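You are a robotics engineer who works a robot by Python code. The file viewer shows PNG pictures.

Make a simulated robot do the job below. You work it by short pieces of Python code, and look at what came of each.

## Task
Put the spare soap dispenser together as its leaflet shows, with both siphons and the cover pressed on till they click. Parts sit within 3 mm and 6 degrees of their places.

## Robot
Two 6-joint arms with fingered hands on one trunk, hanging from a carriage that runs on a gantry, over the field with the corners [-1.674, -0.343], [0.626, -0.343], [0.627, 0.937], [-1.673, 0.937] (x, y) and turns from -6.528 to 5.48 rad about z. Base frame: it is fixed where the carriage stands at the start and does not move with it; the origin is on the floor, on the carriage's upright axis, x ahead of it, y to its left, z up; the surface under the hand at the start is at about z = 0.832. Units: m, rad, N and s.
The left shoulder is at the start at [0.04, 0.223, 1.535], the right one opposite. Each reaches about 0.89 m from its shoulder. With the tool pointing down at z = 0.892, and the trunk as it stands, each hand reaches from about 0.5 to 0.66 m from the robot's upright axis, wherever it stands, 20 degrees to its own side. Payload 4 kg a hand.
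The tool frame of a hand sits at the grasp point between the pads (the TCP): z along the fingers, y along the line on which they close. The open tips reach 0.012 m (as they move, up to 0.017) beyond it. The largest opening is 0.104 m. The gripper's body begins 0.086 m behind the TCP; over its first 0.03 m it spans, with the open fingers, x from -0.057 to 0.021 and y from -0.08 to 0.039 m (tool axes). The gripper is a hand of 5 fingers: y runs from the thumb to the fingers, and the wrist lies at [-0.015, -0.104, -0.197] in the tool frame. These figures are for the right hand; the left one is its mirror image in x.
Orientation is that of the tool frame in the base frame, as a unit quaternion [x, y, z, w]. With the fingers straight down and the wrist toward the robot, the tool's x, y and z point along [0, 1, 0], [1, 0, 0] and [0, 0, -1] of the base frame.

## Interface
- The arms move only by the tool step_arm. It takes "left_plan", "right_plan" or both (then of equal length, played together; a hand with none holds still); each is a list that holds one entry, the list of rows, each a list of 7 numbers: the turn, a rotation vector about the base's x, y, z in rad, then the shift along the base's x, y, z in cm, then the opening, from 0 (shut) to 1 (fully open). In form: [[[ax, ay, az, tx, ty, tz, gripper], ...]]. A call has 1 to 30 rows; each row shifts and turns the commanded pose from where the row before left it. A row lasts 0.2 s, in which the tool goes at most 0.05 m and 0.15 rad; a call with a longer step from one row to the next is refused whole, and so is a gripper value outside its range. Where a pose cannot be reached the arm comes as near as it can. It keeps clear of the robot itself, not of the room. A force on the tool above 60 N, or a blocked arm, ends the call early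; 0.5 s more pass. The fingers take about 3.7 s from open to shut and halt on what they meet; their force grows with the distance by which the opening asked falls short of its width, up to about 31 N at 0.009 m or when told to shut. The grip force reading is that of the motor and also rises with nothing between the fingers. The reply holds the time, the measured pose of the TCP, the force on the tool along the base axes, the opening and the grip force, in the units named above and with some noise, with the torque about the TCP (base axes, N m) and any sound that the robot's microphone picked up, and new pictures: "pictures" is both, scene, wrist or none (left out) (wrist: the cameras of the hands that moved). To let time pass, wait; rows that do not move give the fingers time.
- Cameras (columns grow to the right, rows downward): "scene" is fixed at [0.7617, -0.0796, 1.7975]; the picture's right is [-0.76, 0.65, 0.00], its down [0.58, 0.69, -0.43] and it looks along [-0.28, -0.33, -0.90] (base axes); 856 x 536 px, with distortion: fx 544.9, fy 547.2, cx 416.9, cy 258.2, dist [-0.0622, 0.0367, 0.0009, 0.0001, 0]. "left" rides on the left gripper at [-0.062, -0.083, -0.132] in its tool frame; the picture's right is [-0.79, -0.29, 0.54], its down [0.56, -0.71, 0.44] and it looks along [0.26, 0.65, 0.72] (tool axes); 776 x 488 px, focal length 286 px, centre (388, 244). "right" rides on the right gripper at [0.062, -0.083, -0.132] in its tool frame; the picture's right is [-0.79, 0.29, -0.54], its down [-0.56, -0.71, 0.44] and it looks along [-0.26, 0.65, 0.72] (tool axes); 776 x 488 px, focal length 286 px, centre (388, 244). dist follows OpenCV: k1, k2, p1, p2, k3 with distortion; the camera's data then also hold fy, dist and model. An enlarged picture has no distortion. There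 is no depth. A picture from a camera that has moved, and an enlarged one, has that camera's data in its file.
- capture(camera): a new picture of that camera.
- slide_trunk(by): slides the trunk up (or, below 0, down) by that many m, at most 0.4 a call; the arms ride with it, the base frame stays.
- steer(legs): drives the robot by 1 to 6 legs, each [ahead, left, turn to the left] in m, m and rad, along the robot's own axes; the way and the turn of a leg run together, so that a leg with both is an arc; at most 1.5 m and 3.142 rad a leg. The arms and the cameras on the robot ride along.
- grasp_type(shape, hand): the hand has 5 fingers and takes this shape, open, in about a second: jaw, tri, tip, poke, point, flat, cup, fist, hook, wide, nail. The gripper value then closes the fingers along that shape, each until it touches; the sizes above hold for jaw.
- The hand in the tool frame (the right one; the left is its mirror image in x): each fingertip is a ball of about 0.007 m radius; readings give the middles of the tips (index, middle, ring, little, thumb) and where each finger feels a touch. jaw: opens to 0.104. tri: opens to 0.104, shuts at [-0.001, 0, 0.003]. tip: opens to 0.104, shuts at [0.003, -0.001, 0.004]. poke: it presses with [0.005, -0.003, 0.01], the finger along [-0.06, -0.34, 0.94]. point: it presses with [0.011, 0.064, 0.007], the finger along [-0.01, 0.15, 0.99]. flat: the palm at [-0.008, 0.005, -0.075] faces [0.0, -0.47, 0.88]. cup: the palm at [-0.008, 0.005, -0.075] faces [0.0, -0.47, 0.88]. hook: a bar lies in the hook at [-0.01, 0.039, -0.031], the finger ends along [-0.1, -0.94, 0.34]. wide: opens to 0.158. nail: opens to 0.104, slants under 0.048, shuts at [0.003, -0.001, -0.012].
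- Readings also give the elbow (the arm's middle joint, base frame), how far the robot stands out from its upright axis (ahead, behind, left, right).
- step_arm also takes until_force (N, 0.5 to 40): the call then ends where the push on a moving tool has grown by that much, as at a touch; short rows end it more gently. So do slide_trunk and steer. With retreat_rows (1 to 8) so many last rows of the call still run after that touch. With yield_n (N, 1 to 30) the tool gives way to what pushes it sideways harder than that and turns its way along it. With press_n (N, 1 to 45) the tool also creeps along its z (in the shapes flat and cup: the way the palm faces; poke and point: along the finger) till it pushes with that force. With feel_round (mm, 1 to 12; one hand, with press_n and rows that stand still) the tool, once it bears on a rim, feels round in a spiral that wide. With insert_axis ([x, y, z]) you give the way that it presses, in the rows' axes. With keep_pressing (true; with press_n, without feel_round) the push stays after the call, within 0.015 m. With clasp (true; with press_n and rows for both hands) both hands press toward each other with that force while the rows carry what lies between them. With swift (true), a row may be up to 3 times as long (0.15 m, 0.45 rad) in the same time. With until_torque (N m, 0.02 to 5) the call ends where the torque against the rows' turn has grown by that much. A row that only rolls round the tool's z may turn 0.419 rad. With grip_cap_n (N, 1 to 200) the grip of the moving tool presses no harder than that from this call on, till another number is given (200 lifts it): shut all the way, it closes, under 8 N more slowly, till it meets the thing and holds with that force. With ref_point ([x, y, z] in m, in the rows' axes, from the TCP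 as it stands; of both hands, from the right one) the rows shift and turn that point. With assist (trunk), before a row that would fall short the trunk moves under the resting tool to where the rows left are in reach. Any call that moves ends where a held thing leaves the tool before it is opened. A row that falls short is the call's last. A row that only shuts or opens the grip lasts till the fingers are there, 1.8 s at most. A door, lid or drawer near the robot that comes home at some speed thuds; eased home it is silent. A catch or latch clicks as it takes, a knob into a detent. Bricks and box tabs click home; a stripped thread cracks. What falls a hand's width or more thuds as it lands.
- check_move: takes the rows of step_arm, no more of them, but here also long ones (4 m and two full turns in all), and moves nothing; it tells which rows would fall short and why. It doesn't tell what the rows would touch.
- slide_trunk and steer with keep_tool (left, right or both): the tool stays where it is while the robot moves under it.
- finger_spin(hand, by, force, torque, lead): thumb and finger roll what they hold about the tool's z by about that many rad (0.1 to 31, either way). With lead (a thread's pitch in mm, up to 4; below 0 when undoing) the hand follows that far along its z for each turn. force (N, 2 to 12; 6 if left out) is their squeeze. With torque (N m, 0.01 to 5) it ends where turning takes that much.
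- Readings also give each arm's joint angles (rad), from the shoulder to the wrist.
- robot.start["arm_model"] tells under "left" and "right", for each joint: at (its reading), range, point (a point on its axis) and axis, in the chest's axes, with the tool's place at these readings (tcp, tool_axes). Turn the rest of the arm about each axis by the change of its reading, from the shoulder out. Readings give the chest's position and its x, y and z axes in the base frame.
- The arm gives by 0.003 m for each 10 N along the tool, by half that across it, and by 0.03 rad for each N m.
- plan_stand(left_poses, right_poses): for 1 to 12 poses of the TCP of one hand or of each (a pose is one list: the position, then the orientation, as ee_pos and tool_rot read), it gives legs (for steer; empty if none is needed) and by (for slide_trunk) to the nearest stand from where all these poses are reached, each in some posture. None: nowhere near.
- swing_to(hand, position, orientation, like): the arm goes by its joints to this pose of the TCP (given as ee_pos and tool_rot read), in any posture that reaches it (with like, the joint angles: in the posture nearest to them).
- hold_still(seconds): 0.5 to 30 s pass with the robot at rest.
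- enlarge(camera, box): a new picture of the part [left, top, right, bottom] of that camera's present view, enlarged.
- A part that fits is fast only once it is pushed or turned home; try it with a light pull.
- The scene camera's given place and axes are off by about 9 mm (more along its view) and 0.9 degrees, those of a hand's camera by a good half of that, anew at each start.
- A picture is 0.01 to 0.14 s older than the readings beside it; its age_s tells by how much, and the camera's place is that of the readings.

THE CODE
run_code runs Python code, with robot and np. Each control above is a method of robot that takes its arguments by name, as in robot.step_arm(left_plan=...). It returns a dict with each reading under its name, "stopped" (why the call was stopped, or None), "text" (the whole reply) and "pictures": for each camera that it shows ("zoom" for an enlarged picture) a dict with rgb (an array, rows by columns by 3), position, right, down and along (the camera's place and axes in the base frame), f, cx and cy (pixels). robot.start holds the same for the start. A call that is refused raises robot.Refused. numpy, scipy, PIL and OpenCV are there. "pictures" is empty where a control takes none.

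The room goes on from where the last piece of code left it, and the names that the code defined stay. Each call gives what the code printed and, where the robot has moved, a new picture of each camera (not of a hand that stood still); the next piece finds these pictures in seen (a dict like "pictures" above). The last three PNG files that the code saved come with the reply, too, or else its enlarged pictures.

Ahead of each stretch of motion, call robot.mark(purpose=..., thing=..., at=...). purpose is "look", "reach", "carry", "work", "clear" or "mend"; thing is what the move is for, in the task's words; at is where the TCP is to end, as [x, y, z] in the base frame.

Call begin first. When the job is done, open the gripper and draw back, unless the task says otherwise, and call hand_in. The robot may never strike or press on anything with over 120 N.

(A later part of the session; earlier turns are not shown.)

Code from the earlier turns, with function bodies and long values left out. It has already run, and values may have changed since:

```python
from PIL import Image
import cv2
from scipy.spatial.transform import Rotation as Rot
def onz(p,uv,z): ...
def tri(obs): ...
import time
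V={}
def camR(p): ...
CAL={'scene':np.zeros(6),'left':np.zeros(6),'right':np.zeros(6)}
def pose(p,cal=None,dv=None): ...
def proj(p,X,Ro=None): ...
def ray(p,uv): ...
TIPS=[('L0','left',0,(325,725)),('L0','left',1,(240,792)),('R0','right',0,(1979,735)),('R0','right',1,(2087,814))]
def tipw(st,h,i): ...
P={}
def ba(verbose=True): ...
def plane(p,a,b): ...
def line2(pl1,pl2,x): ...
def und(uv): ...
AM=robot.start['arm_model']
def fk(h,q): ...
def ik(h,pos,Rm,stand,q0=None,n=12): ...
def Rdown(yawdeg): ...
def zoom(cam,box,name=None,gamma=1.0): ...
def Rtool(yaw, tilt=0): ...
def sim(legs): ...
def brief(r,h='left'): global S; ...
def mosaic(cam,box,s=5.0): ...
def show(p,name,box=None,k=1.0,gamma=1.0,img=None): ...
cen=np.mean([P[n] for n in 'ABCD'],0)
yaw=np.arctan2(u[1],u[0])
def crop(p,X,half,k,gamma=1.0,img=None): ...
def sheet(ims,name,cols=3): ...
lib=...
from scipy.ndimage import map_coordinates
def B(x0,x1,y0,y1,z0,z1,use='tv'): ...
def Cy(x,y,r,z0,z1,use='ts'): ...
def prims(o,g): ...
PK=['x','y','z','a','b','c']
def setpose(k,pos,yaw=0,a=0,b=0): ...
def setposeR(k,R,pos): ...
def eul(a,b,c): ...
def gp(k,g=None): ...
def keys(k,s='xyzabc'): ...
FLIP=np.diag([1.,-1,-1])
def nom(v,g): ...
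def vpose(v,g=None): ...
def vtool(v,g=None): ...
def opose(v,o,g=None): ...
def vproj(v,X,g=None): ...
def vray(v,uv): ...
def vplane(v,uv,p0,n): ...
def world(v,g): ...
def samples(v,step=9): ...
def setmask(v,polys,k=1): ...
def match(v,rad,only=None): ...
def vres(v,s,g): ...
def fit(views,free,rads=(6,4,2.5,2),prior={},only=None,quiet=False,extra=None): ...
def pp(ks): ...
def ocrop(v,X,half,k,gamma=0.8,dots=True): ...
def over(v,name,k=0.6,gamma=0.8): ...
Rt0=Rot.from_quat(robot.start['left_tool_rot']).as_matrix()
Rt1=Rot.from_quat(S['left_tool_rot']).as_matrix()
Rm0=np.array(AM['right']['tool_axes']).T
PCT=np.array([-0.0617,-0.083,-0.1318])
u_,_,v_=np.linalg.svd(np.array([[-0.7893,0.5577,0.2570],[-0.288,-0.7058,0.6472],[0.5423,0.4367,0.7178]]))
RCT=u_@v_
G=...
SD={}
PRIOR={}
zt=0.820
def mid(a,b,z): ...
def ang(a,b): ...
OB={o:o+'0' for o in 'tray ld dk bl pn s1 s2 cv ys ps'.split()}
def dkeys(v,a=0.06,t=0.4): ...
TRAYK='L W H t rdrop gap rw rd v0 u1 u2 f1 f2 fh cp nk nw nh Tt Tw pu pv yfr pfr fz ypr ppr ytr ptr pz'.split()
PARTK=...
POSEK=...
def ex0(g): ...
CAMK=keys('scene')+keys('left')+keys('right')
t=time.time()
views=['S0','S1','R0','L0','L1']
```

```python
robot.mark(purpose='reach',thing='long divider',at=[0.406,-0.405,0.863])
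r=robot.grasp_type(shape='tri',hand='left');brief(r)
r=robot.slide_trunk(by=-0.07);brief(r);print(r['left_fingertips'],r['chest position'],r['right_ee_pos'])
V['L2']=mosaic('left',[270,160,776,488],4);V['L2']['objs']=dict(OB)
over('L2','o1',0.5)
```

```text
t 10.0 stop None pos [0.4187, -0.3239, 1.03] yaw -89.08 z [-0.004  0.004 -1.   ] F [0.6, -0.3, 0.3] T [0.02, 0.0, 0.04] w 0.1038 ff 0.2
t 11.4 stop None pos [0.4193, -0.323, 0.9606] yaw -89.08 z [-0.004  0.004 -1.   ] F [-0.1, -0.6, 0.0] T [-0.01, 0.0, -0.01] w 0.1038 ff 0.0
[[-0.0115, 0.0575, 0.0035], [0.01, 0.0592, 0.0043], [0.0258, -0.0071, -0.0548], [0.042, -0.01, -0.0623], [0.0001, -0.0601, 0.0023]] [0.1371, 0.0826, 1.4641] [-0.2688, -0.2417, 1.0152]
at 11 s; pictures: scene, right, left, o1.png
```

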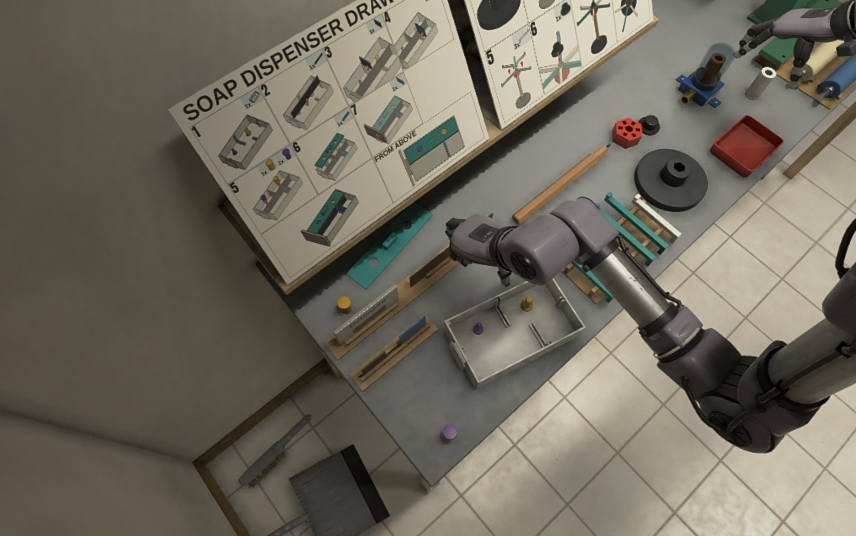

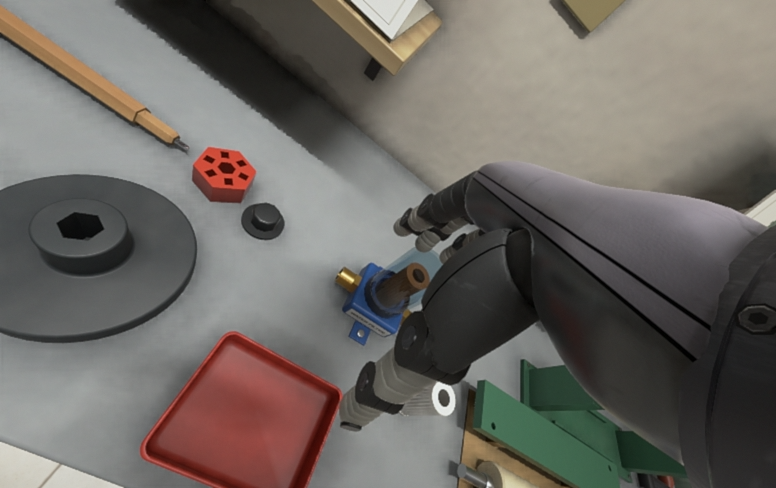

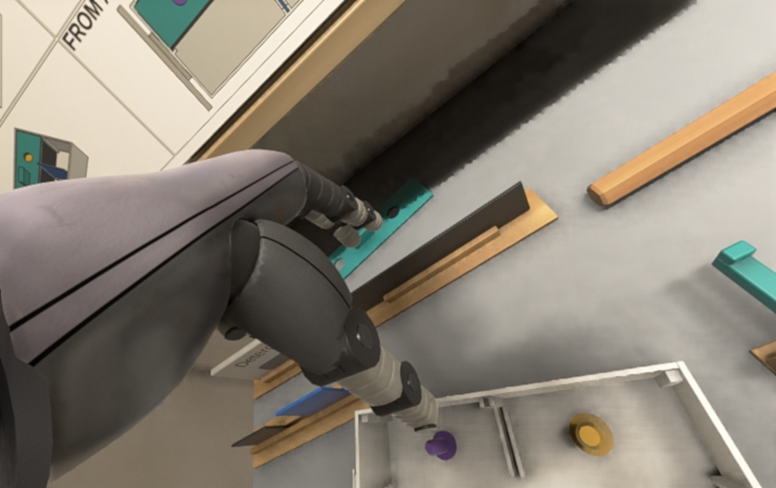

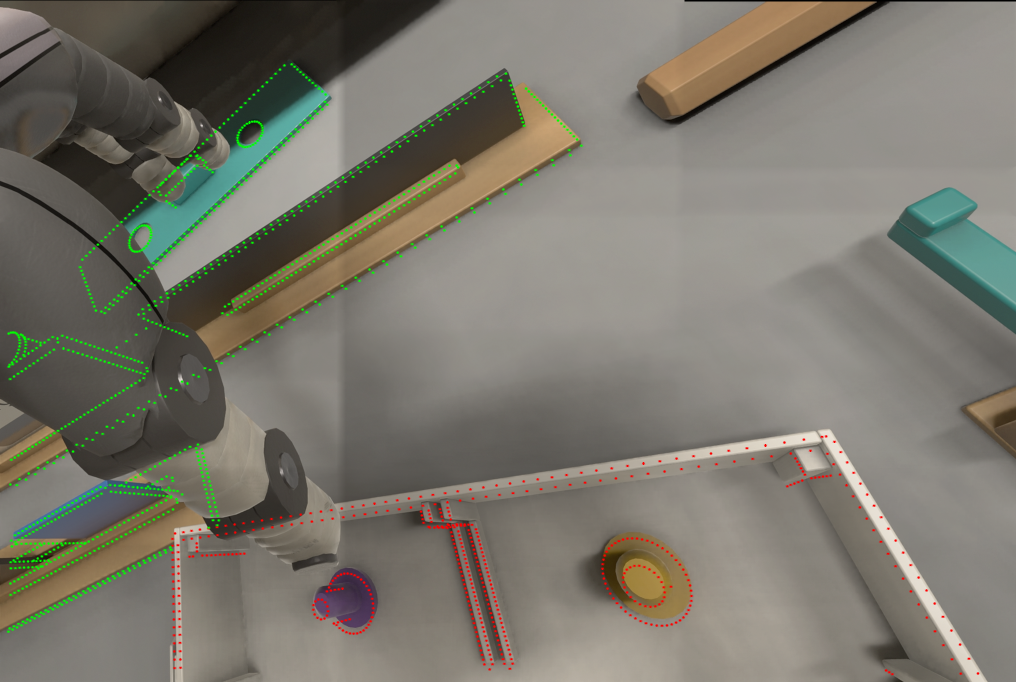

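```python
lib2=r'''
import itertools
def coarse(v,ks,rng,step,only=None):
    p=V[v]
    if 'g' not in p: p['g']=np.sqrt(cv2.GaussianBlur(p['rgb'].astype(np.float32),(0,0),0.8)+4)
    gb=cv2.GaussianBlur(p['g'],(0,0),1.5);gx=cv2.Sobel(gb,cv2.CV_32F,1,0)/8;gy=cv2.Sobel(gb,cv2.CV_32F,0,1)/8
    s=samples(v)
    if only is not None: k=np.isin(s['o'],only);s={a:b[k] for a,b in s.items()}
    def uvf(g):
        Wd=world(v,g);C=np.array([w[1] for w in Wd]);RR=np.array([w[2] for w in Wd]);HH=np.array([w[3] for w in Wd]);I=s['I']
        return vproj(v,C[I]+np.einsum('nij,nj->ni',RR[I],HH[I]*s['L']),g)
    for k in ks: G.setdefault(k,0.)
    J=np.stack([(uvf({**G,k:G[k]+0.01})-s['uv'])/0.01 for k in ks],-1);hh,ww=gx.shape[:2];best=[]
    rng=np.broadcast_to(rng,len(ks));step=np.broadcast_to(step,len(ks))
    for d in itertools.product(*[np.arange(-a,a+1e-6,b) for a,b in zip(rng,step)]):
        q=s['uv']+J@np.array(d);x=np.clip(q[:,0]+.5,0,ww-1).astype(int);y=np.clip(q[:,1]+.5,0,hh-1).astype(int)
        best.append((np.minimum(np.linalg.norm(gx[y,x]*s['n'][:,:1]+gy[y,x]*s['n'][:,1:],axis=1),0.6).mean(),d))
    sc,d=max(best)
    for k,a in zip(ks,d): G[k]+=float(a)
    print('coarse',v,np.round(d,2),'%.3f (median %.3f)'%(sc,np.median([b[0] for b in best])))
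'''
open('lib2.py','w').write(lib2);exec(lib2)
print(V['L2']['position']-V['L1']['position'],V['L2']['along']-V['L1']['along'])
setmask('L2',[[(0,0),(50,0),(235,140),(230,175),(180,210),(125,225),(180,325),(345,510),(340,575),(280,575),(200,530),(60,460),(0,410)]],2)
coarse('L2',keys('dL2','xyz'),3,0.5)
fit(['L2'],keys('dL2'),rads=(5,3,2));pp(keys('dL2'))
views=['S0','S1','R0','L0','L1','L2']
def bigfit(views,extrak=[],rads=(2.5,2),a=0.06,t=0.4):
    dk=sum([dkeys(v,a,t) for v in views if V[v]['cam']!='scene'],[])
    fit(views,TRAYK+PARTK+POSEK+CAMK+dk+extrak,rads=rads,extra=ex0)
    pp(['L','W','H','zt']+keys('left'))
    for v in views:
        if V[v]['cam']=='left': print(v,np.round([G[k] for k in keys('d'+v)],2))
bigfit(views);pp(keys('ld0'))
```

```text
[-0.0003 -0.0021 -0.07  ] [-0.0013  0.     -0.0004]
coarse L2 [1.  1.5 0.5] 0.516 (median 0.190)
L2 n=1171 med=0.25
dL2.x=0.90(0.07), dL2.y=1.60(0.05), dL2.z=0.26(0.05), dL2.a=-0.04(0.02), dL2.b=-0.14(0.03), dL2.c=0.04(0.01)
S0 n=2020 med=0.22 S1 n=962 med=0.24 R0 n=2356 med=0.25 L0 n=563 med=0.32 L1 n=1368 med=0.19 L2 n=1184 med=0.21
L=220.49(0.52), W=125.23(0.30), H=49.35(0.18), zt=818.63(1.11), left.x=3.24(0.61), left.y=2.35(0.63), left.z=0.97(0.80), left.a=-0.20(0.09), left.b=0.48(0.07), left.c=0.13(0.11)
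L0 [ 0.01 -0.05  0.51 -0.04 -0.01 -0.05]
L1 [-0.45 -0.76 -0.63  0.03  0.03  0.01]
L2 [ 0.49  0.79  0.09 -0.01 -0.07  0.02]
ld0.x=405.83(0.79), ld0.y=-405.34(0.73), ld0.z=823.62(1.10), ld0.a=-0.32(0.23), ld0.b=0.00(0.00), ld0.c=-0.19(0.14)
at 11 s; pictures: none, as the robot has not moved
```

```python
lib3=r'''
from scipy.spatial.transform import Slerp
def Rtool(yaw,tilt=0): return Rdown(yaw)@Rot.from_euler('x',-tilt,degrees=True).as_matrix()
def path(pts,n,blend=0.03):
    pts=[np.array(p,float) for p in pts];D=[pts[0]]
    for a,b,c in zip(pts,pts[1:],pts[2:]):
        la,lc=np.linalg.norm(a-b),np.linalg.norm(c-b);p0=b+(a-b)*min(blend/la,0.45);p1=b+(c-b)*min(blend/lc,0.45)
        D+=[(1-t)**2*p0+2*t*(1-t)*b+t*t*p1 for t in np.linspace(0,1,12)]
    D=np.array(D+[pts[-1]]);s=np.r_[0,np.cumsum(np.linalg.norm(np.diff(D,axis=0),axis=1))]
    t=(np.arange(n)+.5)/n;v=np.minimum(1,np.minimum(t,1-t)/0.3+0.03);u=np.r_[0,np.cumsum(v)]/v.sum()
    return np.stack([np.interp(u*s[-1],s,D[:,k]) for k in range(3)],1),u,s[-1]
def plan(pos,R=None,g=None,via=[],n=None,v=0.035,rspan=(0,1),gspan=(0,0)):
    R=CUR['R'] if R is None else R;g=CUR['g'] if g is None else g
    rv=Rot.from_matrix(R@CUR['R'].T).as_rotvec()
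    for m in range(n or 1,31):
        Pp,u,Ln=path([CUR['p']]+list(via)+[pos],m);t=np.arange(m+1)/m
        tt=np.clip((t-rspan[0])/(rspan[1]-rspan[0]),0,1);w=np.interp(tt,np.linspace(0,1,41),path([[0,0,0],[1,0,0]],40)[1])
        if np.linalg.norm(np.diff(Pp,axis=0),axis=1).max()<=v and np.diff(w).max()*np.linalg.norm(rv)<=0.145: break
    gs=[g if gspan[1]==0 else CUR['g']+(g-CUR['g'])*np.clip((x-gspan[0])/(gspan[1]-gspan[0]),0,1) for x in t[1:]]
    return [[float(a) for a in list(rv*dw)+list(dp*100)+[gg]] for dw,dp,gg in zip(np.diff(w),np.diff(Pp,axis=0),gs)]
def run(rows,**kw):
    r=robot.step_arm(left_plan=[rows],**kw)
    for w in rows: CUR['p']=CUR['p']+np.array(w[3:6])/100;CUR['R']=Rot.from_rotvec(w[:3]).as_matrix()@CUR['R'];CUR['g']=w[6]
    brief(r);print('   rows',len(rows),'meas-cmd mm',np.round((np.array(r['left_ee_pos'])-CUR['p'])*1e3,1),'deg',np.round(np.degrees(Rot.from_matrix(Rot.from_quat(r['left_tool_rot']).as_matrix()@CUR['R'].T).as_rotvec()),2))
    return r
def go(pos,R=None,g=None,via=[],n=None,v=0.035,rspan=(0,1),gspan=(0,0),hold=0,**kw):
    rows=plan(pos,R,g,via,n,v,rspan,gspan);rows+=[[0]*6+[rows[-1][6]]]*hold
    return run(rows,**kw)
def look(v,objs,box=(270,160,776,488),s=4):
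    V[v]=mosaic('left',box,s);V[v]['objs']=dict(objs);viewprior(v)
    for k in keys('d'+v): G[k]=PRIOR[k][0]
def viewprior(v):
    p=V[v];st=p.get('S',robot.start);Rt=camR(p)@RCT.T;pt=p['position']-Rt@PCT
    d=(np.array(st['left_ee_pos'])-pt)*1e3*0.5;a=np.degrees(Rot.from_matrix(Rot.from_quat(st['left_tool_rot']).as_matrix()@Rt.T).as_rotvec())*0.6
    for n,x in zip(PK,list(d)+list(a)): PRIOR['d'+v+'.'+n]=(float(x),0.5 if n in 'xyz' else 0.05)
def dkeys(v,a=0,t=0):
    if V[v]['cam']=='left': viewprior(v)
    return keys('d'+v)
'''
open('lib3.py','w').write(lib3);exec(lib3)
CUR=dict(p=np.array([0.4192,-0.3235,0.9603]),R=Rtool(-89.08),g=1.0)
rows=plan([0.4058,-0.4057,0.8605],Rtool(-90.2),g=0.2,via=[[0.4058,-0.4057,0.905]],n=15)
print(robot.check_move(left_plan=[rows])['text'])
r=run(rows);print(r['left_fingertips']);print(r['text'][-300:])
```

```text
every row is in reach
left fingertips at the last pose, as now bent (base frame): [[0.395, -0.463, 0.857], [0.416, -0.464, 0.856], [0.432, -0.398, 0.915], [0.448, -0.396, 0.922], [0.406, -0.345, 0.859]]
t 14.8 stop None pos [0.406, -0.4063, 0.8604] yaw -90.23 z [-0.004  0.006 -1.   ] F [-0.6, 0.7, 0.1] T [-0.02, -0.01, -0.02] w 0.0221 ff 0.1
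   left joints allow a turn about the tool's z of [1.92, -1.222]
   rows 15 meas-cmd mm [ 0.2 -0.6 -0.1] deg [ 0.34  0.23 -0.03]
[[-0.0075, 0.0176, 0.0043], [0.01, 0.0165, 0.0037], [0.0258, -0.0071, -0.0548], [0.0422, -0.0099, -0.0615], [0.0002, -0.0192, 0.0029]]
 allow a turn about the tool's z of: [1.92, -1.222]
trunk travel left (down, up): [-0.718, 0.082]
robot x, y, heading: [0.136, 0.082, -1.553]
stands out: [0.548, 0.135, 0.323, 0.608]
chest position: [0.1369, 0.0826, 1.4641]
chest axes: [[0.0154, -0.9999, 0.0], [0.9999, 0.0154, 0.0], [0.0, 0.0, 1.0]]
at 15 s; pictures: scene, left
```

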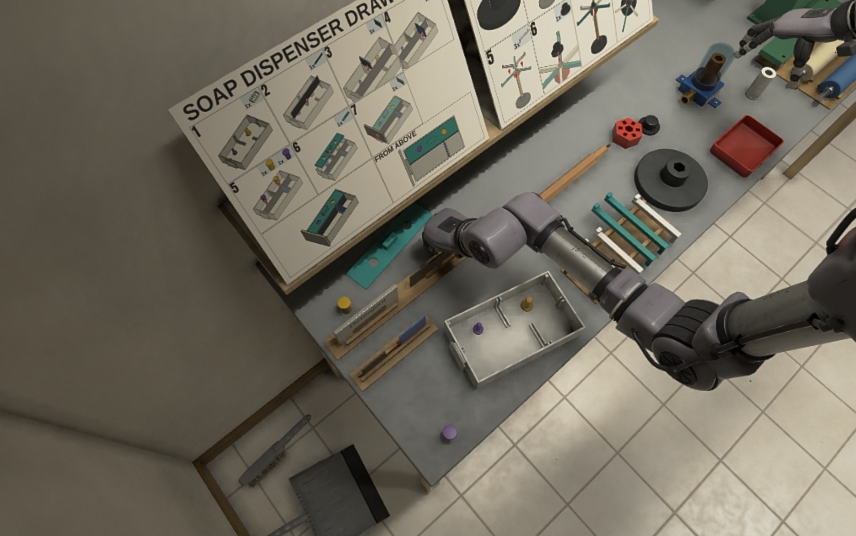

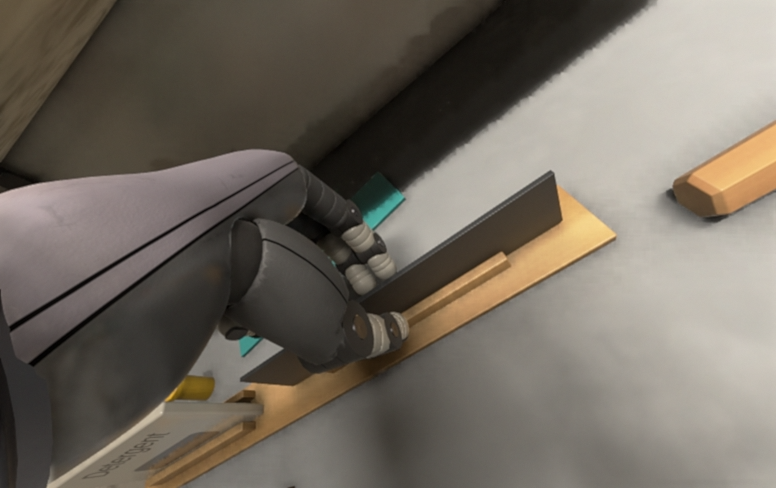

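```python
def nmask(v,polys):
    p=V[v];setmask(v,[(np.array(q,float)-[388,244])/286*p['f']+[p['cx'],p['cy']] for q in polys])
HM=[(0,185),(260,143),(300,158),(365,210),(392,250),(398,272),(378,284),(365,297),(352,298),(372,309),(403,309),(413,330),(402,350),(372,360),(310,375),(285,350),(250,342),(220,345),(160,410),(55,480),(0,488)]
look('L3',OB,box=(140,160,640,488));nmask('L3',[HM])
coarse('L3',keys('dL3','xyz'),3,0.5);fit(['L3'],keys('dL3'),rads=(5,3,2),prior={k:(0,5) for k in keys('dL3')})
views+=['L3'];bigfit(views);pp(keys('ld0'));pp(['ldL','ldH','ldT'])
def intool(v,o):
    Rt,pt=vtool(v);R,t=opose(v,o);Rt=Rt@FLIP;return Rt.T@R,Rt.T@(t-pt)
R_,t_=intool('L3','ld');print(Rot.from_matrix(R_).as_euler('xyz',degrees=True),t_*1e3,vtool('L3')[1])
im=ocrop('L3',CUR['p'],250,1.6);c0=vproj('L3',CUR['p']);Rt,pt=vtool('L3')
for i in (0,1,4):
    X=pt+Rt@S['left_fingertips'][i];uv=(vproj('L3',X)-c0+250)*1.6;cv2.circle(im,tuple(uv.astype(int)),int(1.6*0.007*V['L3']['f']/np.linalg.norm(X-V['L3']['position'])),(255,255,0),1)
Image.fromarray(im).save('c.png')
```

```text
coarse L3 [0.5 0.  0. ] 0.398 (median 0.138)
L3 n=519 med=0.58
S0 n=2015 med=0.22 S1 n=959 med=0.24 R0 n=2359 med=0.25 L0 n=562 med=0.29 L1 n=1366 med=0.21 L2 n=1183 med=0.21 L3 n=517 med=0.42
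L=220.33(0.46), W=125.14(0.26), H=49.40(0.17), zt=818.43(1.07), left.x=3.08(0.62), left.y=2.22(0.63), left.z=1.23(0.82), left.a=-0.24(0.08), left.b=0.39(0.07), left.c=0.21(0.10)
L0 [-0.6  -0.82  0.93 -0.   -0.   -0.  ]
L1 [-0.87 -0.8  -1.12  0.05  0.14  0.08]
L2 [ 0.08  0.82 -0.33 -0.    0.04  0.09]
L3 [ 0.1   0.14  0.03  0.07 -0.    0.09]
ld0.x=405.96(0.74), ld0.y=-405.47(0.65), ld0.z=823.37(1.06), ld0.a=-0.35(0.16), ld0.b=0.00(0.00), ld0.c=-0.13(0.14)
ldL=213.17(0.49), ldH=46.44(0.18), ldT=2.86(0.05)
[-0.6836 -0.1873  0.1128] [  0.0987   0.2346 -36.7807] [ 0.406  -0.4059  0.8602]
at 15 s; pictures: c.png
```

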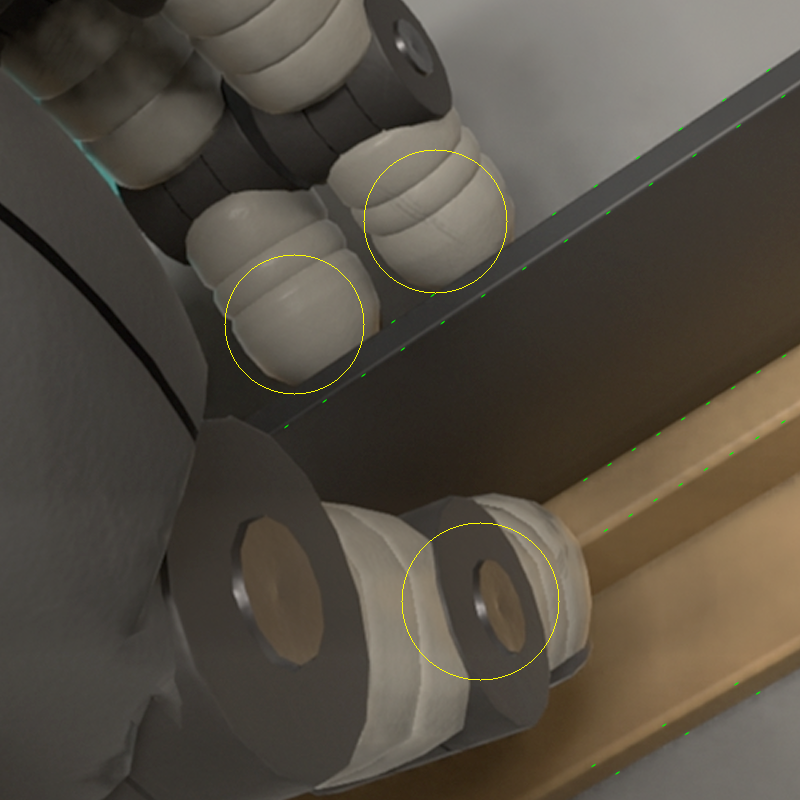

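```python
CUR['R']=vtool('L3')[0];CUR['p']=vtool('L3')[1]
r=run([[0]*6+[0.0]],grip_cap_n=18);print(r['left_fingertips'])
look('L4',dict(OB,ld='Hld'),box=(140,160,640,488));nmask('L4',[HM])
setposeR('Hld',*intool('L3','ld'))
STAT=['s1','s2','cv','pn','ys','ps','tray','dk','bl']
coarse('L4',keys('dL4','xyz'),3,0.5,only=STAT);fit(['L4'],keys('dL4'),rads=(5,3,2),only=STAT)
coarse('L4',keys('Hld','ybc'),[3,2,3],[0.5,0.5,0.3],only=['ld']);fit(['L4'],keys('Hld'),rads=(10,6,3,2),only=['ld']);pp(keys('Hld'));print(vtool('L4')[1])
over('L4','o1',0.5)
```

```text
t 16.5 stop None pos [0.4059, -0.4067, 0.8605] yaw -90.23 z [-0.006  0.006 -1.   ] F [0.3, -1.2, -0.4] T [-0.03, 0.03, 0.02] w 0.0003 ff 18.2
   left_mean force [-0.14, -0.21, 0.17]
   left_touch [[-0.0064, -0.0008, 0.0044], [0.01, -0.001, 0.0033], None, None, [0.0007, -0.0042, 0.0027]]
   right_mean force [-0.24, 0.0, 0.01]
   left joints allow a turn about the tool's z of [1.92, -1.222]
   rows 1 meas-cmd mm [-0.1 -0.8  0.3] deg [0.01 0.16 0.01]
[[-0.0058, 0.0035, 0.0044], [0.0114, 0.0038, 0.0029], [0.0269, -0.007, -0.0598], [0.0415, -0.0101, -0.0661], [-0.0004, -0.0089, 0.0022]]
coarse L4 [0.  0.5 0. ] 0.385 (median 0.150)
L4 n=392 med=0.51
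coarse L4 [ 0.5 -0.5  0.3] 0.488 (median 0.100)
L4 n=131 med=0.37
Hld.x=0.16(0.14), Hld.y=1.09(0.14), Hld.z=-36.01(0.28), Hld.a=-0.36(0.17), Hld.b=-0.65(0.23), Hld.c=0.29(0.15)
[ 0.406  -0.4062  0.8602]
at 16 s; pictures: scene, left, o1.png
```

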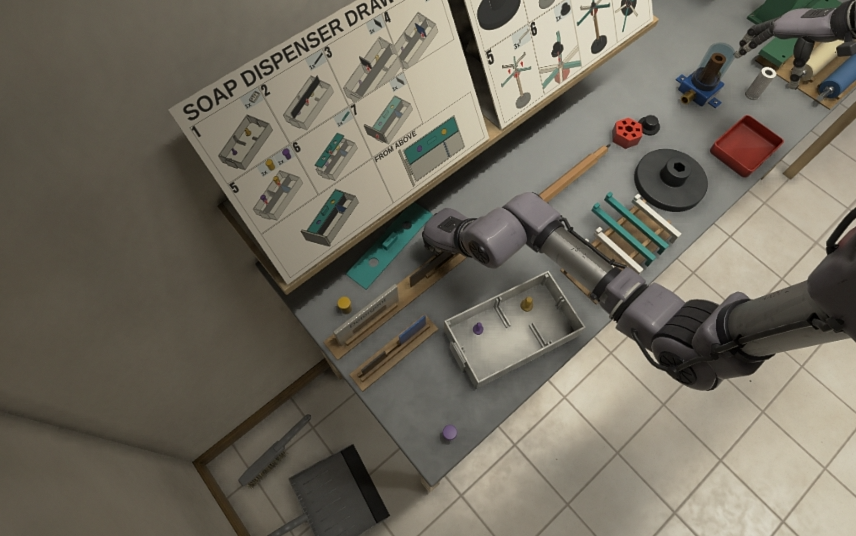

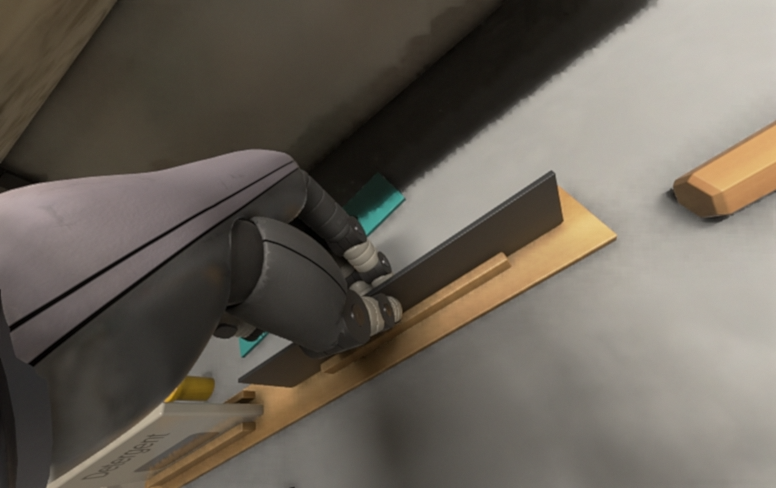

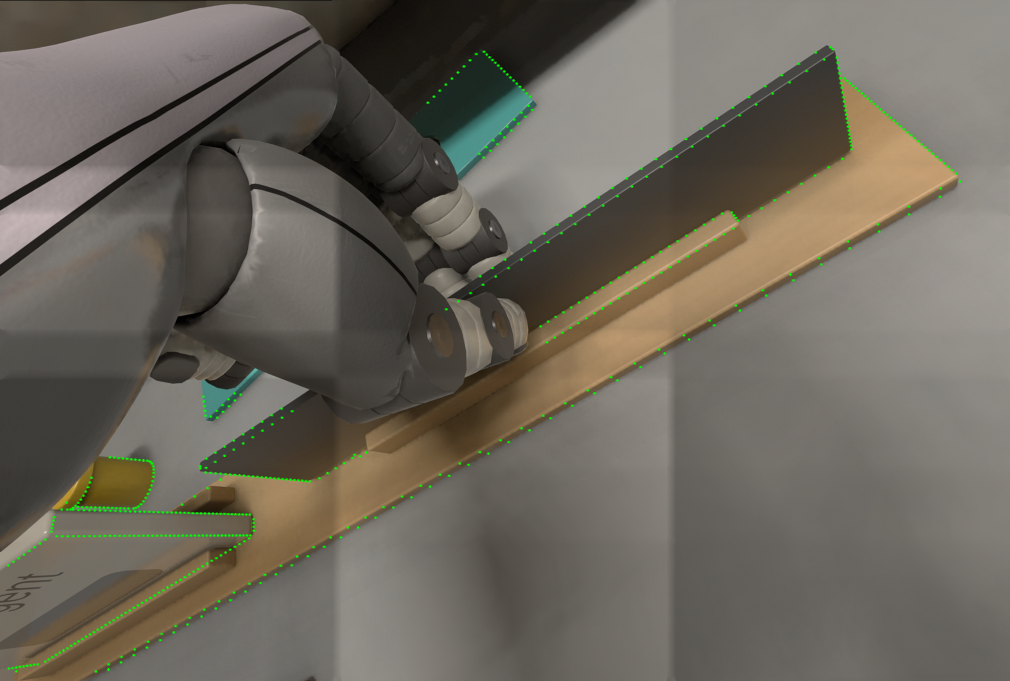

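```python
def toolfor(Ro,to,H):
    Rh,th=gp(H);Rf=Ro@Rh.T;return to-Rf@th,Rf@FLIP
def intray(T,u,v,z,c=0):
    R,t=gp(T);return R@eul(0,0,c),t+R@np.array([u,v,z])/1e3
def rel(v,o):
    Rt,tt=opose(v,'tray');R,t=opose(v,o);return (t-tt)@Rt*1e3,Rot.from_matrix(Rt.T@R).as_euler('xyz',degrees=True)
p,R=toolfor(*intray('tray0',0,-4,56),'Hld');print(p)
robot.mark(purpose='carry',thing='long divider',at=[float(p[0]),float(p[1]),0.859])
c=CUR['p']
r=go(p,R,via=[c+[0,0,0.045],[0.412,-0.33,0.928],[p[0],p[1],0.928]],n=14,rspan=(0.3,0.9))
print(r['left_fingertips'])
```

```text
[ 0.4263 -0.2191  0.9104]
t 19.6 stop None pos [0.425, -0.2174, 0.9102] yaw -104.48 z [-0.0111  0.0075 -0.9999] F [0.0, 0.3, -0.1] T [-0.01, 0.02, -0.01] w 0.0002 ff 18.0
   left_touch [[-0.0057, -0.0009, 0.0033], [0.0102, -0.0008, 0.0024], None, None, [0.0006, -0.0039, 0.002]]
   left joints allow a turn about the tool's z of [1.92, -0.873]
   rows 14 meas-cmd mm [-1.3  1.7 -0.2] deg [-0.09  0.09 -0.19]
[[-0.0058, 0.0035, 0.0044], [0.0114, 0.0038, 0.0029], [0.0269, -0.005, -0.0652], [0.0428, -0.0072, -0.0708], [-0.0004, -0.0089, 0.0022]]
at 20 s; pictures: scene, left
```

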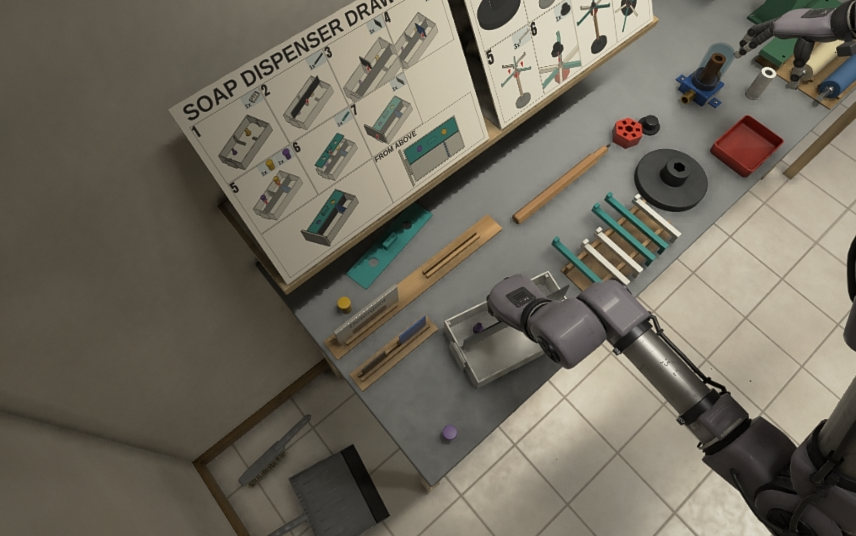

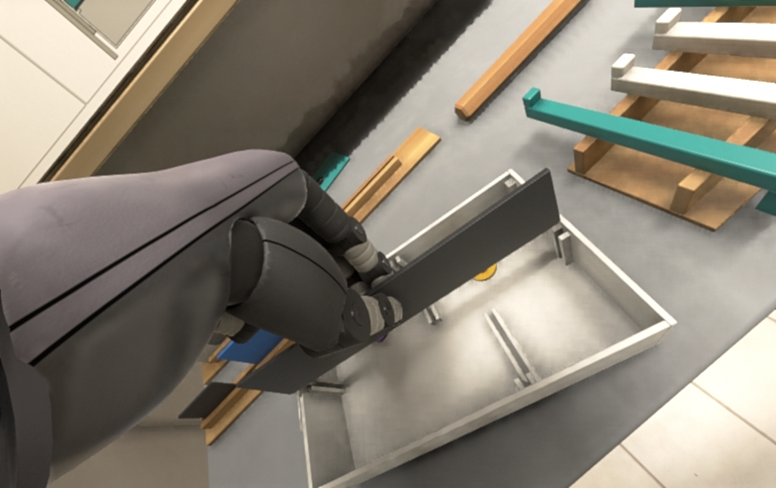

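```python
HC=[(0,185),(260,143),(300,158),(310,175),(366,224),(392,262),(394,277),(370,294),(400,295),(407,312),(402,326),(370,342),(315,360),(250,330),(240,345),(212,338),(160,410),(55,480),(0,488)]
def slook(v,hand,objs,box=(435,262,595,395)):
    V[v]=mosaic('scene',box,6);V[v]['objs']=dict(objs);V[v]['hand']=hand
def smask(v,polys):
    p=V[v];setmask(v,[(np.array([und(a) for a in q])-[416.9,258.2])/544.9*p['f']+[p['cx'],p['cy']] for q in polys])
o=dict(OB,ld='Hld')
look('L5',o,box=(170,120,690,488),s=5);nmask('L5',[HC]);slook('S5','L5',o)
smask('S5',[[(484,300),(495,280),(520,272),(540,288),(555,298),(580,292),(595,278),(640,290),(640,350),(570,372),(520,335),(488,316)]])
coarse('L5',keys('dL5','xyz'),3,0.5,only=STAT);fit(['L5'],keys('dL5'),rads=(5,3,2),only=STAT)
coarse('L5',keys('Hld','ybc'),[2,2,2],[0.4,0.4,0.2],only=['ld']);fit(['L5'],keys('Hld'),rads=(10,6,3,2),only=['ld']);pp(keys('Hld'));print(rel('L5','ld'))
fit(['L5','S5'],keys('Hld'),rads=(3,2,2),only=['ld']);pp(keys('Hld'));print(rel('L5','ld'))
views+=['L5','S5'];bigfit(views,keys('Hld'));pp(keys('Hld'));print(rel('L5','ld'),vtool('L5')[1]-CUR['p'])
pp(TRAYK)
e0=intray('tray0',-105,-4,50)[1];e1=intray('tray0',105,-4,50)[1]
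sheet([ocrop('L5',e0,130,2),ocrop('L5',e1,130,2),ocrop('S5',e0,65,4),ocrop('S5',e1,65,4)],'c',2)
```

```text
coarse L5 [ 2.  -0.5  0. ] 0.457 (median 0.167)
L5 n=1339 med=0.66
coarse L5 [ 0.4 -0.   1.8] 0.286 (median 0.102)
L5 n=167 med=0.51
Hld.x=0.75(0.12), Hld.y=2.29(0.11), Hld.z=-35.37(0.21), Hld.a=0.98(0.10), Hld.b=-0.81(0.20), Hld.c=1.79(0.13)
(array([ 1.4716, -2.2925, 56.9348]), array([ 1.2196, -0.2094,  1.3002]))
L5 n=165 med=0.58 S5 n=92 med=0.44
Hld.x=0.45(0.08), Hld.y=2.14(0.07), Hld.z=-35.71(0.12), Hld.a=1.16(0.08), Hld.b=-1.33(0.10), Hld.c=2.11(0.06)
(array([ 1.159 , -2.4306, 56.6038]), array([ 1.4018, -0.7308,  1.6149]))
S0 n=2018 med=0.22 S1 n=959 med=0.22 R0 n=2365 med=0.25 L0 n=563 med=0.26 L1 n=1367 med=0.20 L2 n=1183 med=0.22 L3 n=509 med=0.40 L5 n=1513 med=0.47 S5 n=622 med=0.31
L=220.21(0.40), W=125.07(0.23), H=49.44(0.14), zt=818.27(1.00), left.x=2.80(0.58), left.y=2.87(0.58), left.z=1.37(0.77), left.a=-0.33(0.07), left.b=0.29(0.06), left.c=0.09(0.09)
L0 [-0.64 -0.79  1.03 -0.   -0.   -0.  ]
L1 [-1.32 -0.83 -1.21  0.06  0.16  0.08]
L2 [-0.39  0.78 -0.39  0.01  0.05  0.09]
L3 [-0.13  0.05 -0.02  0.07  0.    0.11]
L5 [ 0.92  0.78 -0.37  0.05  0.08 -0.02]
Hld.x=1.35(0.53), Hld.y=2.64(0.49), Hld.z=-35.81(0.98), Hld.a=1.22(0.12), Hld.b=-1.39(0.10), Hld.c=2.31(0.13)
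(array([ 1.1625, -2.4001, 56.6506]), array([ 1.4412, -0.7851,  1.6393])) [0.     0.0006 0.0003]
L=220.21(0.40), W=125.07(0.23), H=49.44(0.14), t=2.81(0.02), rdrop=5.06(0.10), gap=4.01(0.04), rw=2.71(0.03), rd=6.11(0.04), v0=-4.00(0.03), u1=0.00(0.03), u2=-40.08(0.08), f1=-11.25(0.18), f2=3.27(0.14), fh=11.47(0.14), cp=6.02(0.05), nk=4.32(0.06), nw=19.12(0.17), nh=42.35(0.39), Tt=2.68(0.12), Tw=26.03(0.18), pu=53.07(0.10), pv=-32.54(0.07), yfr=11.96(0.04), pfr=9.94(0.05), fz=7.64(0.15), ypr=6.76(0.13), ppr=5.07(0.09), ytr=5.01(0.04), ptr=3.01(0.08), pz=34.83(0.22)
at 20 s; pictures: c.png
```

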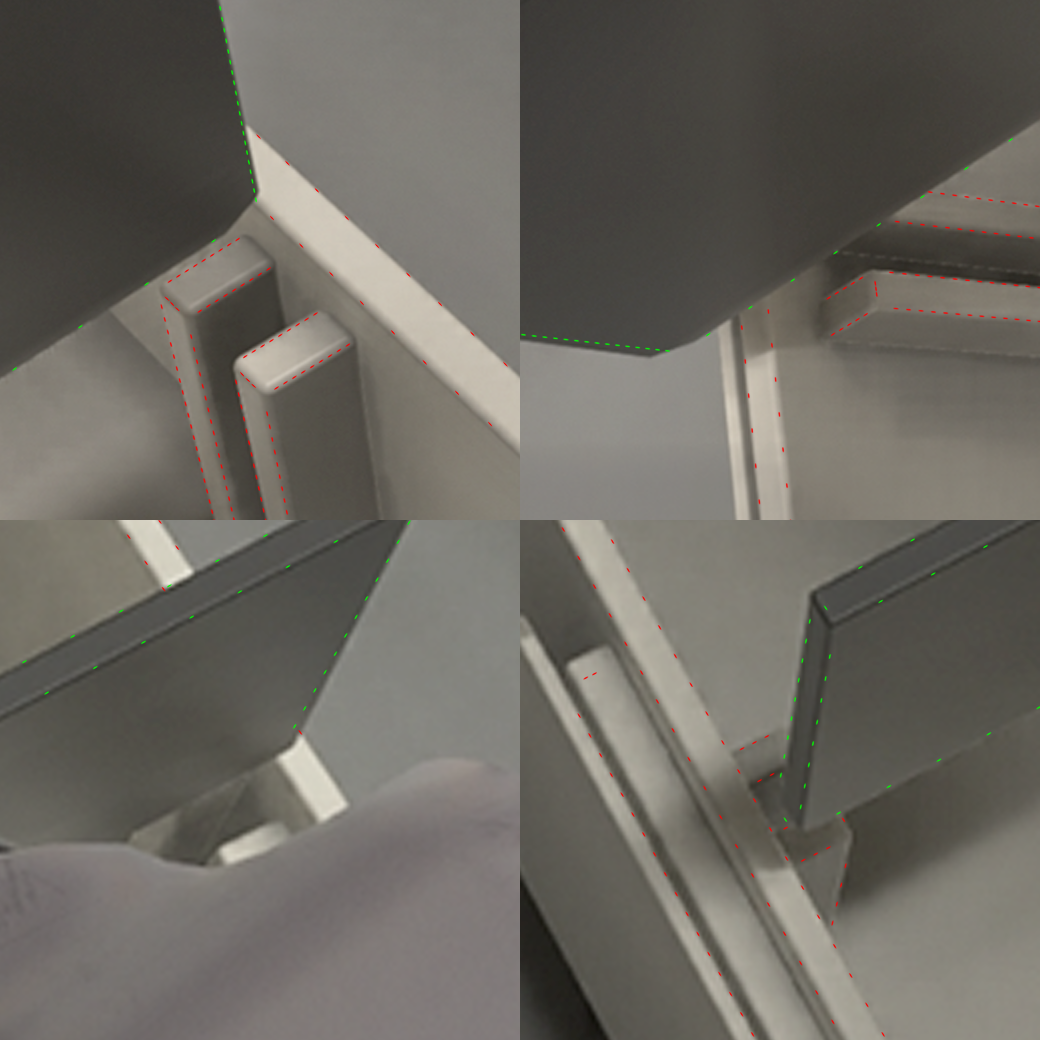

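```python
_prims0=prims
def prims(o,g):
    if o in('ld','dk','bl'):
        L,T=g[o+'L']/2,g[o+'T']/2
        return [B(-L,L,-T,T,3,g[o+'H'],'tv'),B(-L+1.2,L-1.2,-g['Tb2']/2,g['Tb2']/2,0,3,'b')]
    return _prims0(o,g)
G['Tb2']=1.2;PARTK.append('Tb2')
def vproj(v,X,g=None):
    g=g or G;p=V[v];R,o=vpose(v,g);Y=(np.asarray(X)-o)@R;xy=Y[...,:2]/Y[...,2:]
    s=1+g.get(p['cam']+'.f',0)/100+g.get(p['cam']+'.k',0)/100*(xy**2).sum(-1,keepdims=True)
    return xy*s*p['f']+[p['cx'],p['cy']]
def vray(v,uv):
    p=V[v];R,o=vpose(v);xy=(np.array(uv,float)-[p['cx'],p['cy']])/p['f'];xy=xy/(1+G.get(p['cam']+'.f',0)/100+G.get(p['cam']+'.k',0)/100*(xy@xy));d=R@np.r_[xy,1];return o,d/np.linalg.norm(d)
FK=[c+'.'+k for c in('left','right','scene') for k in 'fk']
for k in FK: PRIOR[k]=(0,1.0)
bigfit(views,keys('Hld')+FK,rads=(4,3,2,2));pp(FK+['Tb2','ldH','ldL','ldT']);pp(keys('Hld'));print(rel('L5','ld'))
s=match('L5',3);q=(s['uv']//400).astype(int)
for j in range(q[:,1].max()+1):
    row=''
    for i in range(q[:,0].max()+1):
        k=(q==[i,j]).all(1);row+='%14s'%('%.2f/%d'%(np.median(np.abs(s['off'][k])),k.sum()) if k.sum()>5 else '-')
    print(row)
```

```text
S0 n=1911 med=0.24 S1 n=824 med=0.23 R0 n=2322 med=0.24 L0 n=540 med=0.30 L1 n=1360 med=0.21 L2 n=1177 med=0.20 L3 n=481 med=0.31 L5 n=1527 med=0.36 S5 n=555 med=0.23
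L=220.07(0.41), W=125.03(0.23), H=49.50(0.15), zt=818.29(1.01), left.x=2.70(0.58), left.y=2.99(0.59), left.z=1.18(0.79), left.a=-0.34(0.07), left.b=0.27(0.06), left.c=0.08(0.09)
L0 [-0.65 -0.79  1.36 -0.04 -0.03  0.03]
L1 [-1.42 -0.84 -1.3   0.07  0.14  0.07]
L2 [-0.37  0.75 -0.48  0.02  0.05  0.08]
L3 [-0.03  0.07 -0.12  0.08  0.01  0.1 ]
L5 [ 0.9   0.81 -0.42  0.04  0.06 -0.02]
left.f=0.11(0.06), left.k=0.02(0.04), right.f=-0.03(0.13), right.k=-0.06(0.07), scene.f=-0.43(0.38), scene.k=0.34(0.59), Tb2=0.65(0.25), ldH=46.58(0.17), ldL=212.77(0.42), ldT=2.83(0.04)
Hld.x=1.65(0.53), Hld.y=3.56(0.49), Hld.z=-36.16(0.98), Hld.a=2.36(0.15), Hld.b=-1.29(0.11), Hld.c=2.25(0.13)
(array([ 1.2709, -1.564 , 56.2358]), array([ 2.5694, -0.7087,  1.5764]))
             -       1.11/27      0.31/136       1.09/33       0.87/56             -             -
             -             -       0.49/70       0.45/55      0.69/130       0.92/31             -
       0.67/18       1.06/13       0.46/22       0.44/62      0.36/119       0.93/23       1.07/25
      0.53/252      0.81/147       0.92/46       0.56/20      0.76/128       1.74/18             -
       1.35/18       0.66/24       0.54/39       1.76/19             -             -             -
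at 20 s; pictures: none, as the robot has not moved
```

```python
for k in FK: G[k]=0.
bigfit(views,keys('Hld'),rads=(3,2,2));pp(['Tb2','ldH','ldL','ldT']);pp(keys('Hld'));print(rel('L5','ld'))
def opt(v,o,x,y,z): R,t=opose(v,o);return t+R@np.array([x,y,z])/1e3
sheet([ocrop('L5',opt('L5','ld',-106,0,2),45,4,0.6),ocrop('L5',opt('L5','ld',-106,0,46),45,4,0.6),ocrop('L5',opt('L5','ld',106,0,2),45,4,0.6),ocrop('L5',opt('L5','ld',106,0,46),45,4,0.6),
ocrop('S5',opt('L5','ld',-106,0,2),22.5,8,0.6),ocrop('S5',opt('L5','ld',-106,0,46),22.5,8,0.6),ocrop('S5',opt('L5','ld',106,0,2),22.5,8,0.6),ocrop('S5',opt('L5','ld',106,0,46),22.5,8,0.6)],'c',4)
```

```text
S0 n=2001 med=0.22 S1 n=959 med=0.21 R0 n=2319 med=0.25 L0 n=560 med=0.30 L1 n=1368 med=0.19 L2 n=1184 med=0.22 L3 n=510 med=0.31 L5 n=1524 med=0.38 S5 n=599 med=0.29
L=220.10(0.40), W=124.99(0.23), H=49.46(0.14), zt=818.18(1.00), left.x=2.79(0.58), left.y=3.09(0.58), left.z=1.48(0.77), left.a=-0.34(0.07), left.b=0.26(0.06), left.c=0.07(0.09)
L0 [-0.63 -0.81  1.23 -0.02 -0.03  0.04]
L1 [-1.37 -0.83 -1.29  0.07  0.14  0.07]
L2 [-0.36  0.77 -0.43  0.01  0.05  0.07]
L3 [-0.06  0.06 -0.06  0.07  0.01  0.1 ]
L5 [ 0.88  0.8  -0.42  0.06  0.07 -0.02]
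Tb2=0.63(0.24), ldH=46.58(0.16), ldL=212.74(0.41), ldT=2.82(0.04)
Hld.x=1.67(0.53), Hld.y=3.59(0.49), Hld.z=-36.29(0.98), Hld.a=2.37(0.14), Hld.b=-1.29(0.09), Hld.c=2.26(0.13)
(array([ 1.2617, -1.5575, 56.2172]), array([ 2.5896, -0.6966,  1.5721]))
at 20 s; pictures: c.png
```

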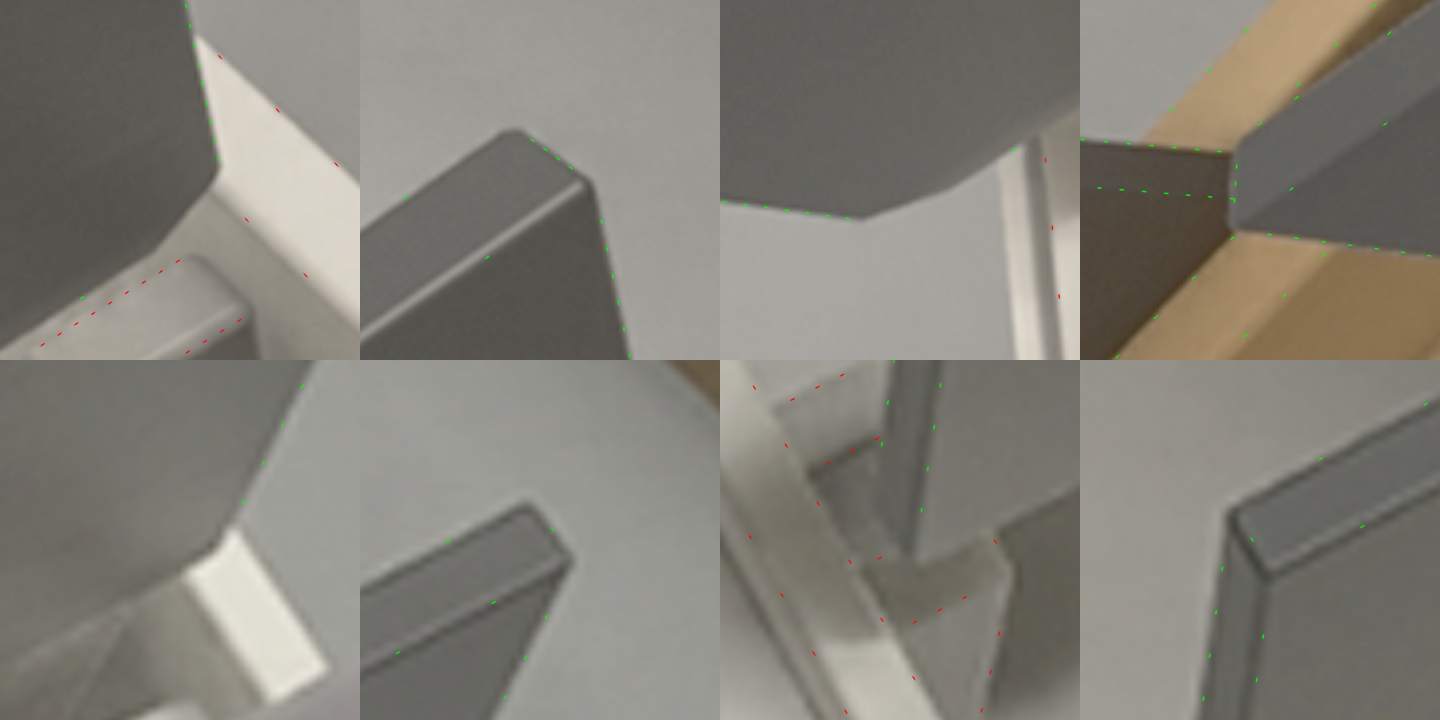

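```python
def sync(v):
    CUR['R'],CUR['p']=vtool(v)
def measure(v,o,objs,box=(170,120,690,488),smaskp=None,freetray=False,hm=None,crng=None):
    H=objs[o];T=objs['tray'];look(v,objs,box=box,s=5);nmask(v,[hm or HC]);st=[k for k in objs if k!=o];vs=[v]
    coarse(v,keys('d'+v,'xyz'),3,0.5,only=st);fit([v],keys('d'+v),rads=(5,3,2),only=st,quiet=True)
    if smaskp is not None: slook('S'+v[1:],v,objs);smask('S'+v[1:],smaskp);vs.append('S'+v[1:])
    if crng: coarse(v,keys(H,crng[0]),crng[1],crng[2],only=[o])
    fit([v],keys(H),rads=(8,5,3),only=[o],quiet=True,prior={k:(G[k],1.0) for k in keys(H)})
    fit(vs,keys(H)+keys('d'+v)+(keys(T,'xyc') if freetray else []),rads=(3,2,2),prior={k:(G[k],1.0) for k in keys(H)})
    pp(keys(H));print('rel',*rel(v,o),'tool-cmd',np.round((vtool(v)[1]-CUR['p'])*1e3,2))
    if freetray: pp(keys(T,'xyc'))
sync('L5')
p,R=toolfor(*intray('tray0',0,-4,47),'Hld')
r=go(p,R,via=[p+[0,0,0.005]],n=5,rspan=(0,0.6),until_force=4)
SM5=[[(484,300),(495,280),(520,272),(540,288),(555,298),(580,292),(595,278),(640,290),(640,350),(570,372),(520,335),(488,316)]]
measure('L6','ld',o,smaskp=SM5)
```

```text
t 20.9 stop None pos [0.426, -0.2187, 0.9014] yaw -106.07 z [-0.0347 -0.0314 -0.9989] F [-0.5, -0.2, 0.2] T [-0.02, -0.01, 0.02] w 0.0002 ff 18.4
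   left_touch [[-0.0059, -0.0006, 0.0027], [0.0102, -0.0013, 0.0028], None, None, [0.0, -0.0043, 0.0017]]
   left joints allow a turn about the tool's z of [1.92, -1.047]
   rows 5 meas-cmd mm [ 0.7  0.3 -0.2] deg [ 0.19  0.17 -0.02]
coarse L6 [-1.  0.  0.] 0.461 (median 0.166)
L6 n=1514 med=0.37 S6 n=596 med=0.29
Hld.x=1.67(0.06), Hld.y=3.61(0.06), Hld.z=-36.31(0.10), Hld.a=2.44(0.07), Hld.b=-1.30(0.08), Hld.c=2.30(0.05)
rel [-0.1972 -3.9395 46.9669] [ 0.191   0.2639 -0.0192] tool-cmd [-0.02 -0.03 -0.02]
at 21 s; pictures: scene, left, 171_zoom.png, 172_zoom.png, 173_zoom.png
```

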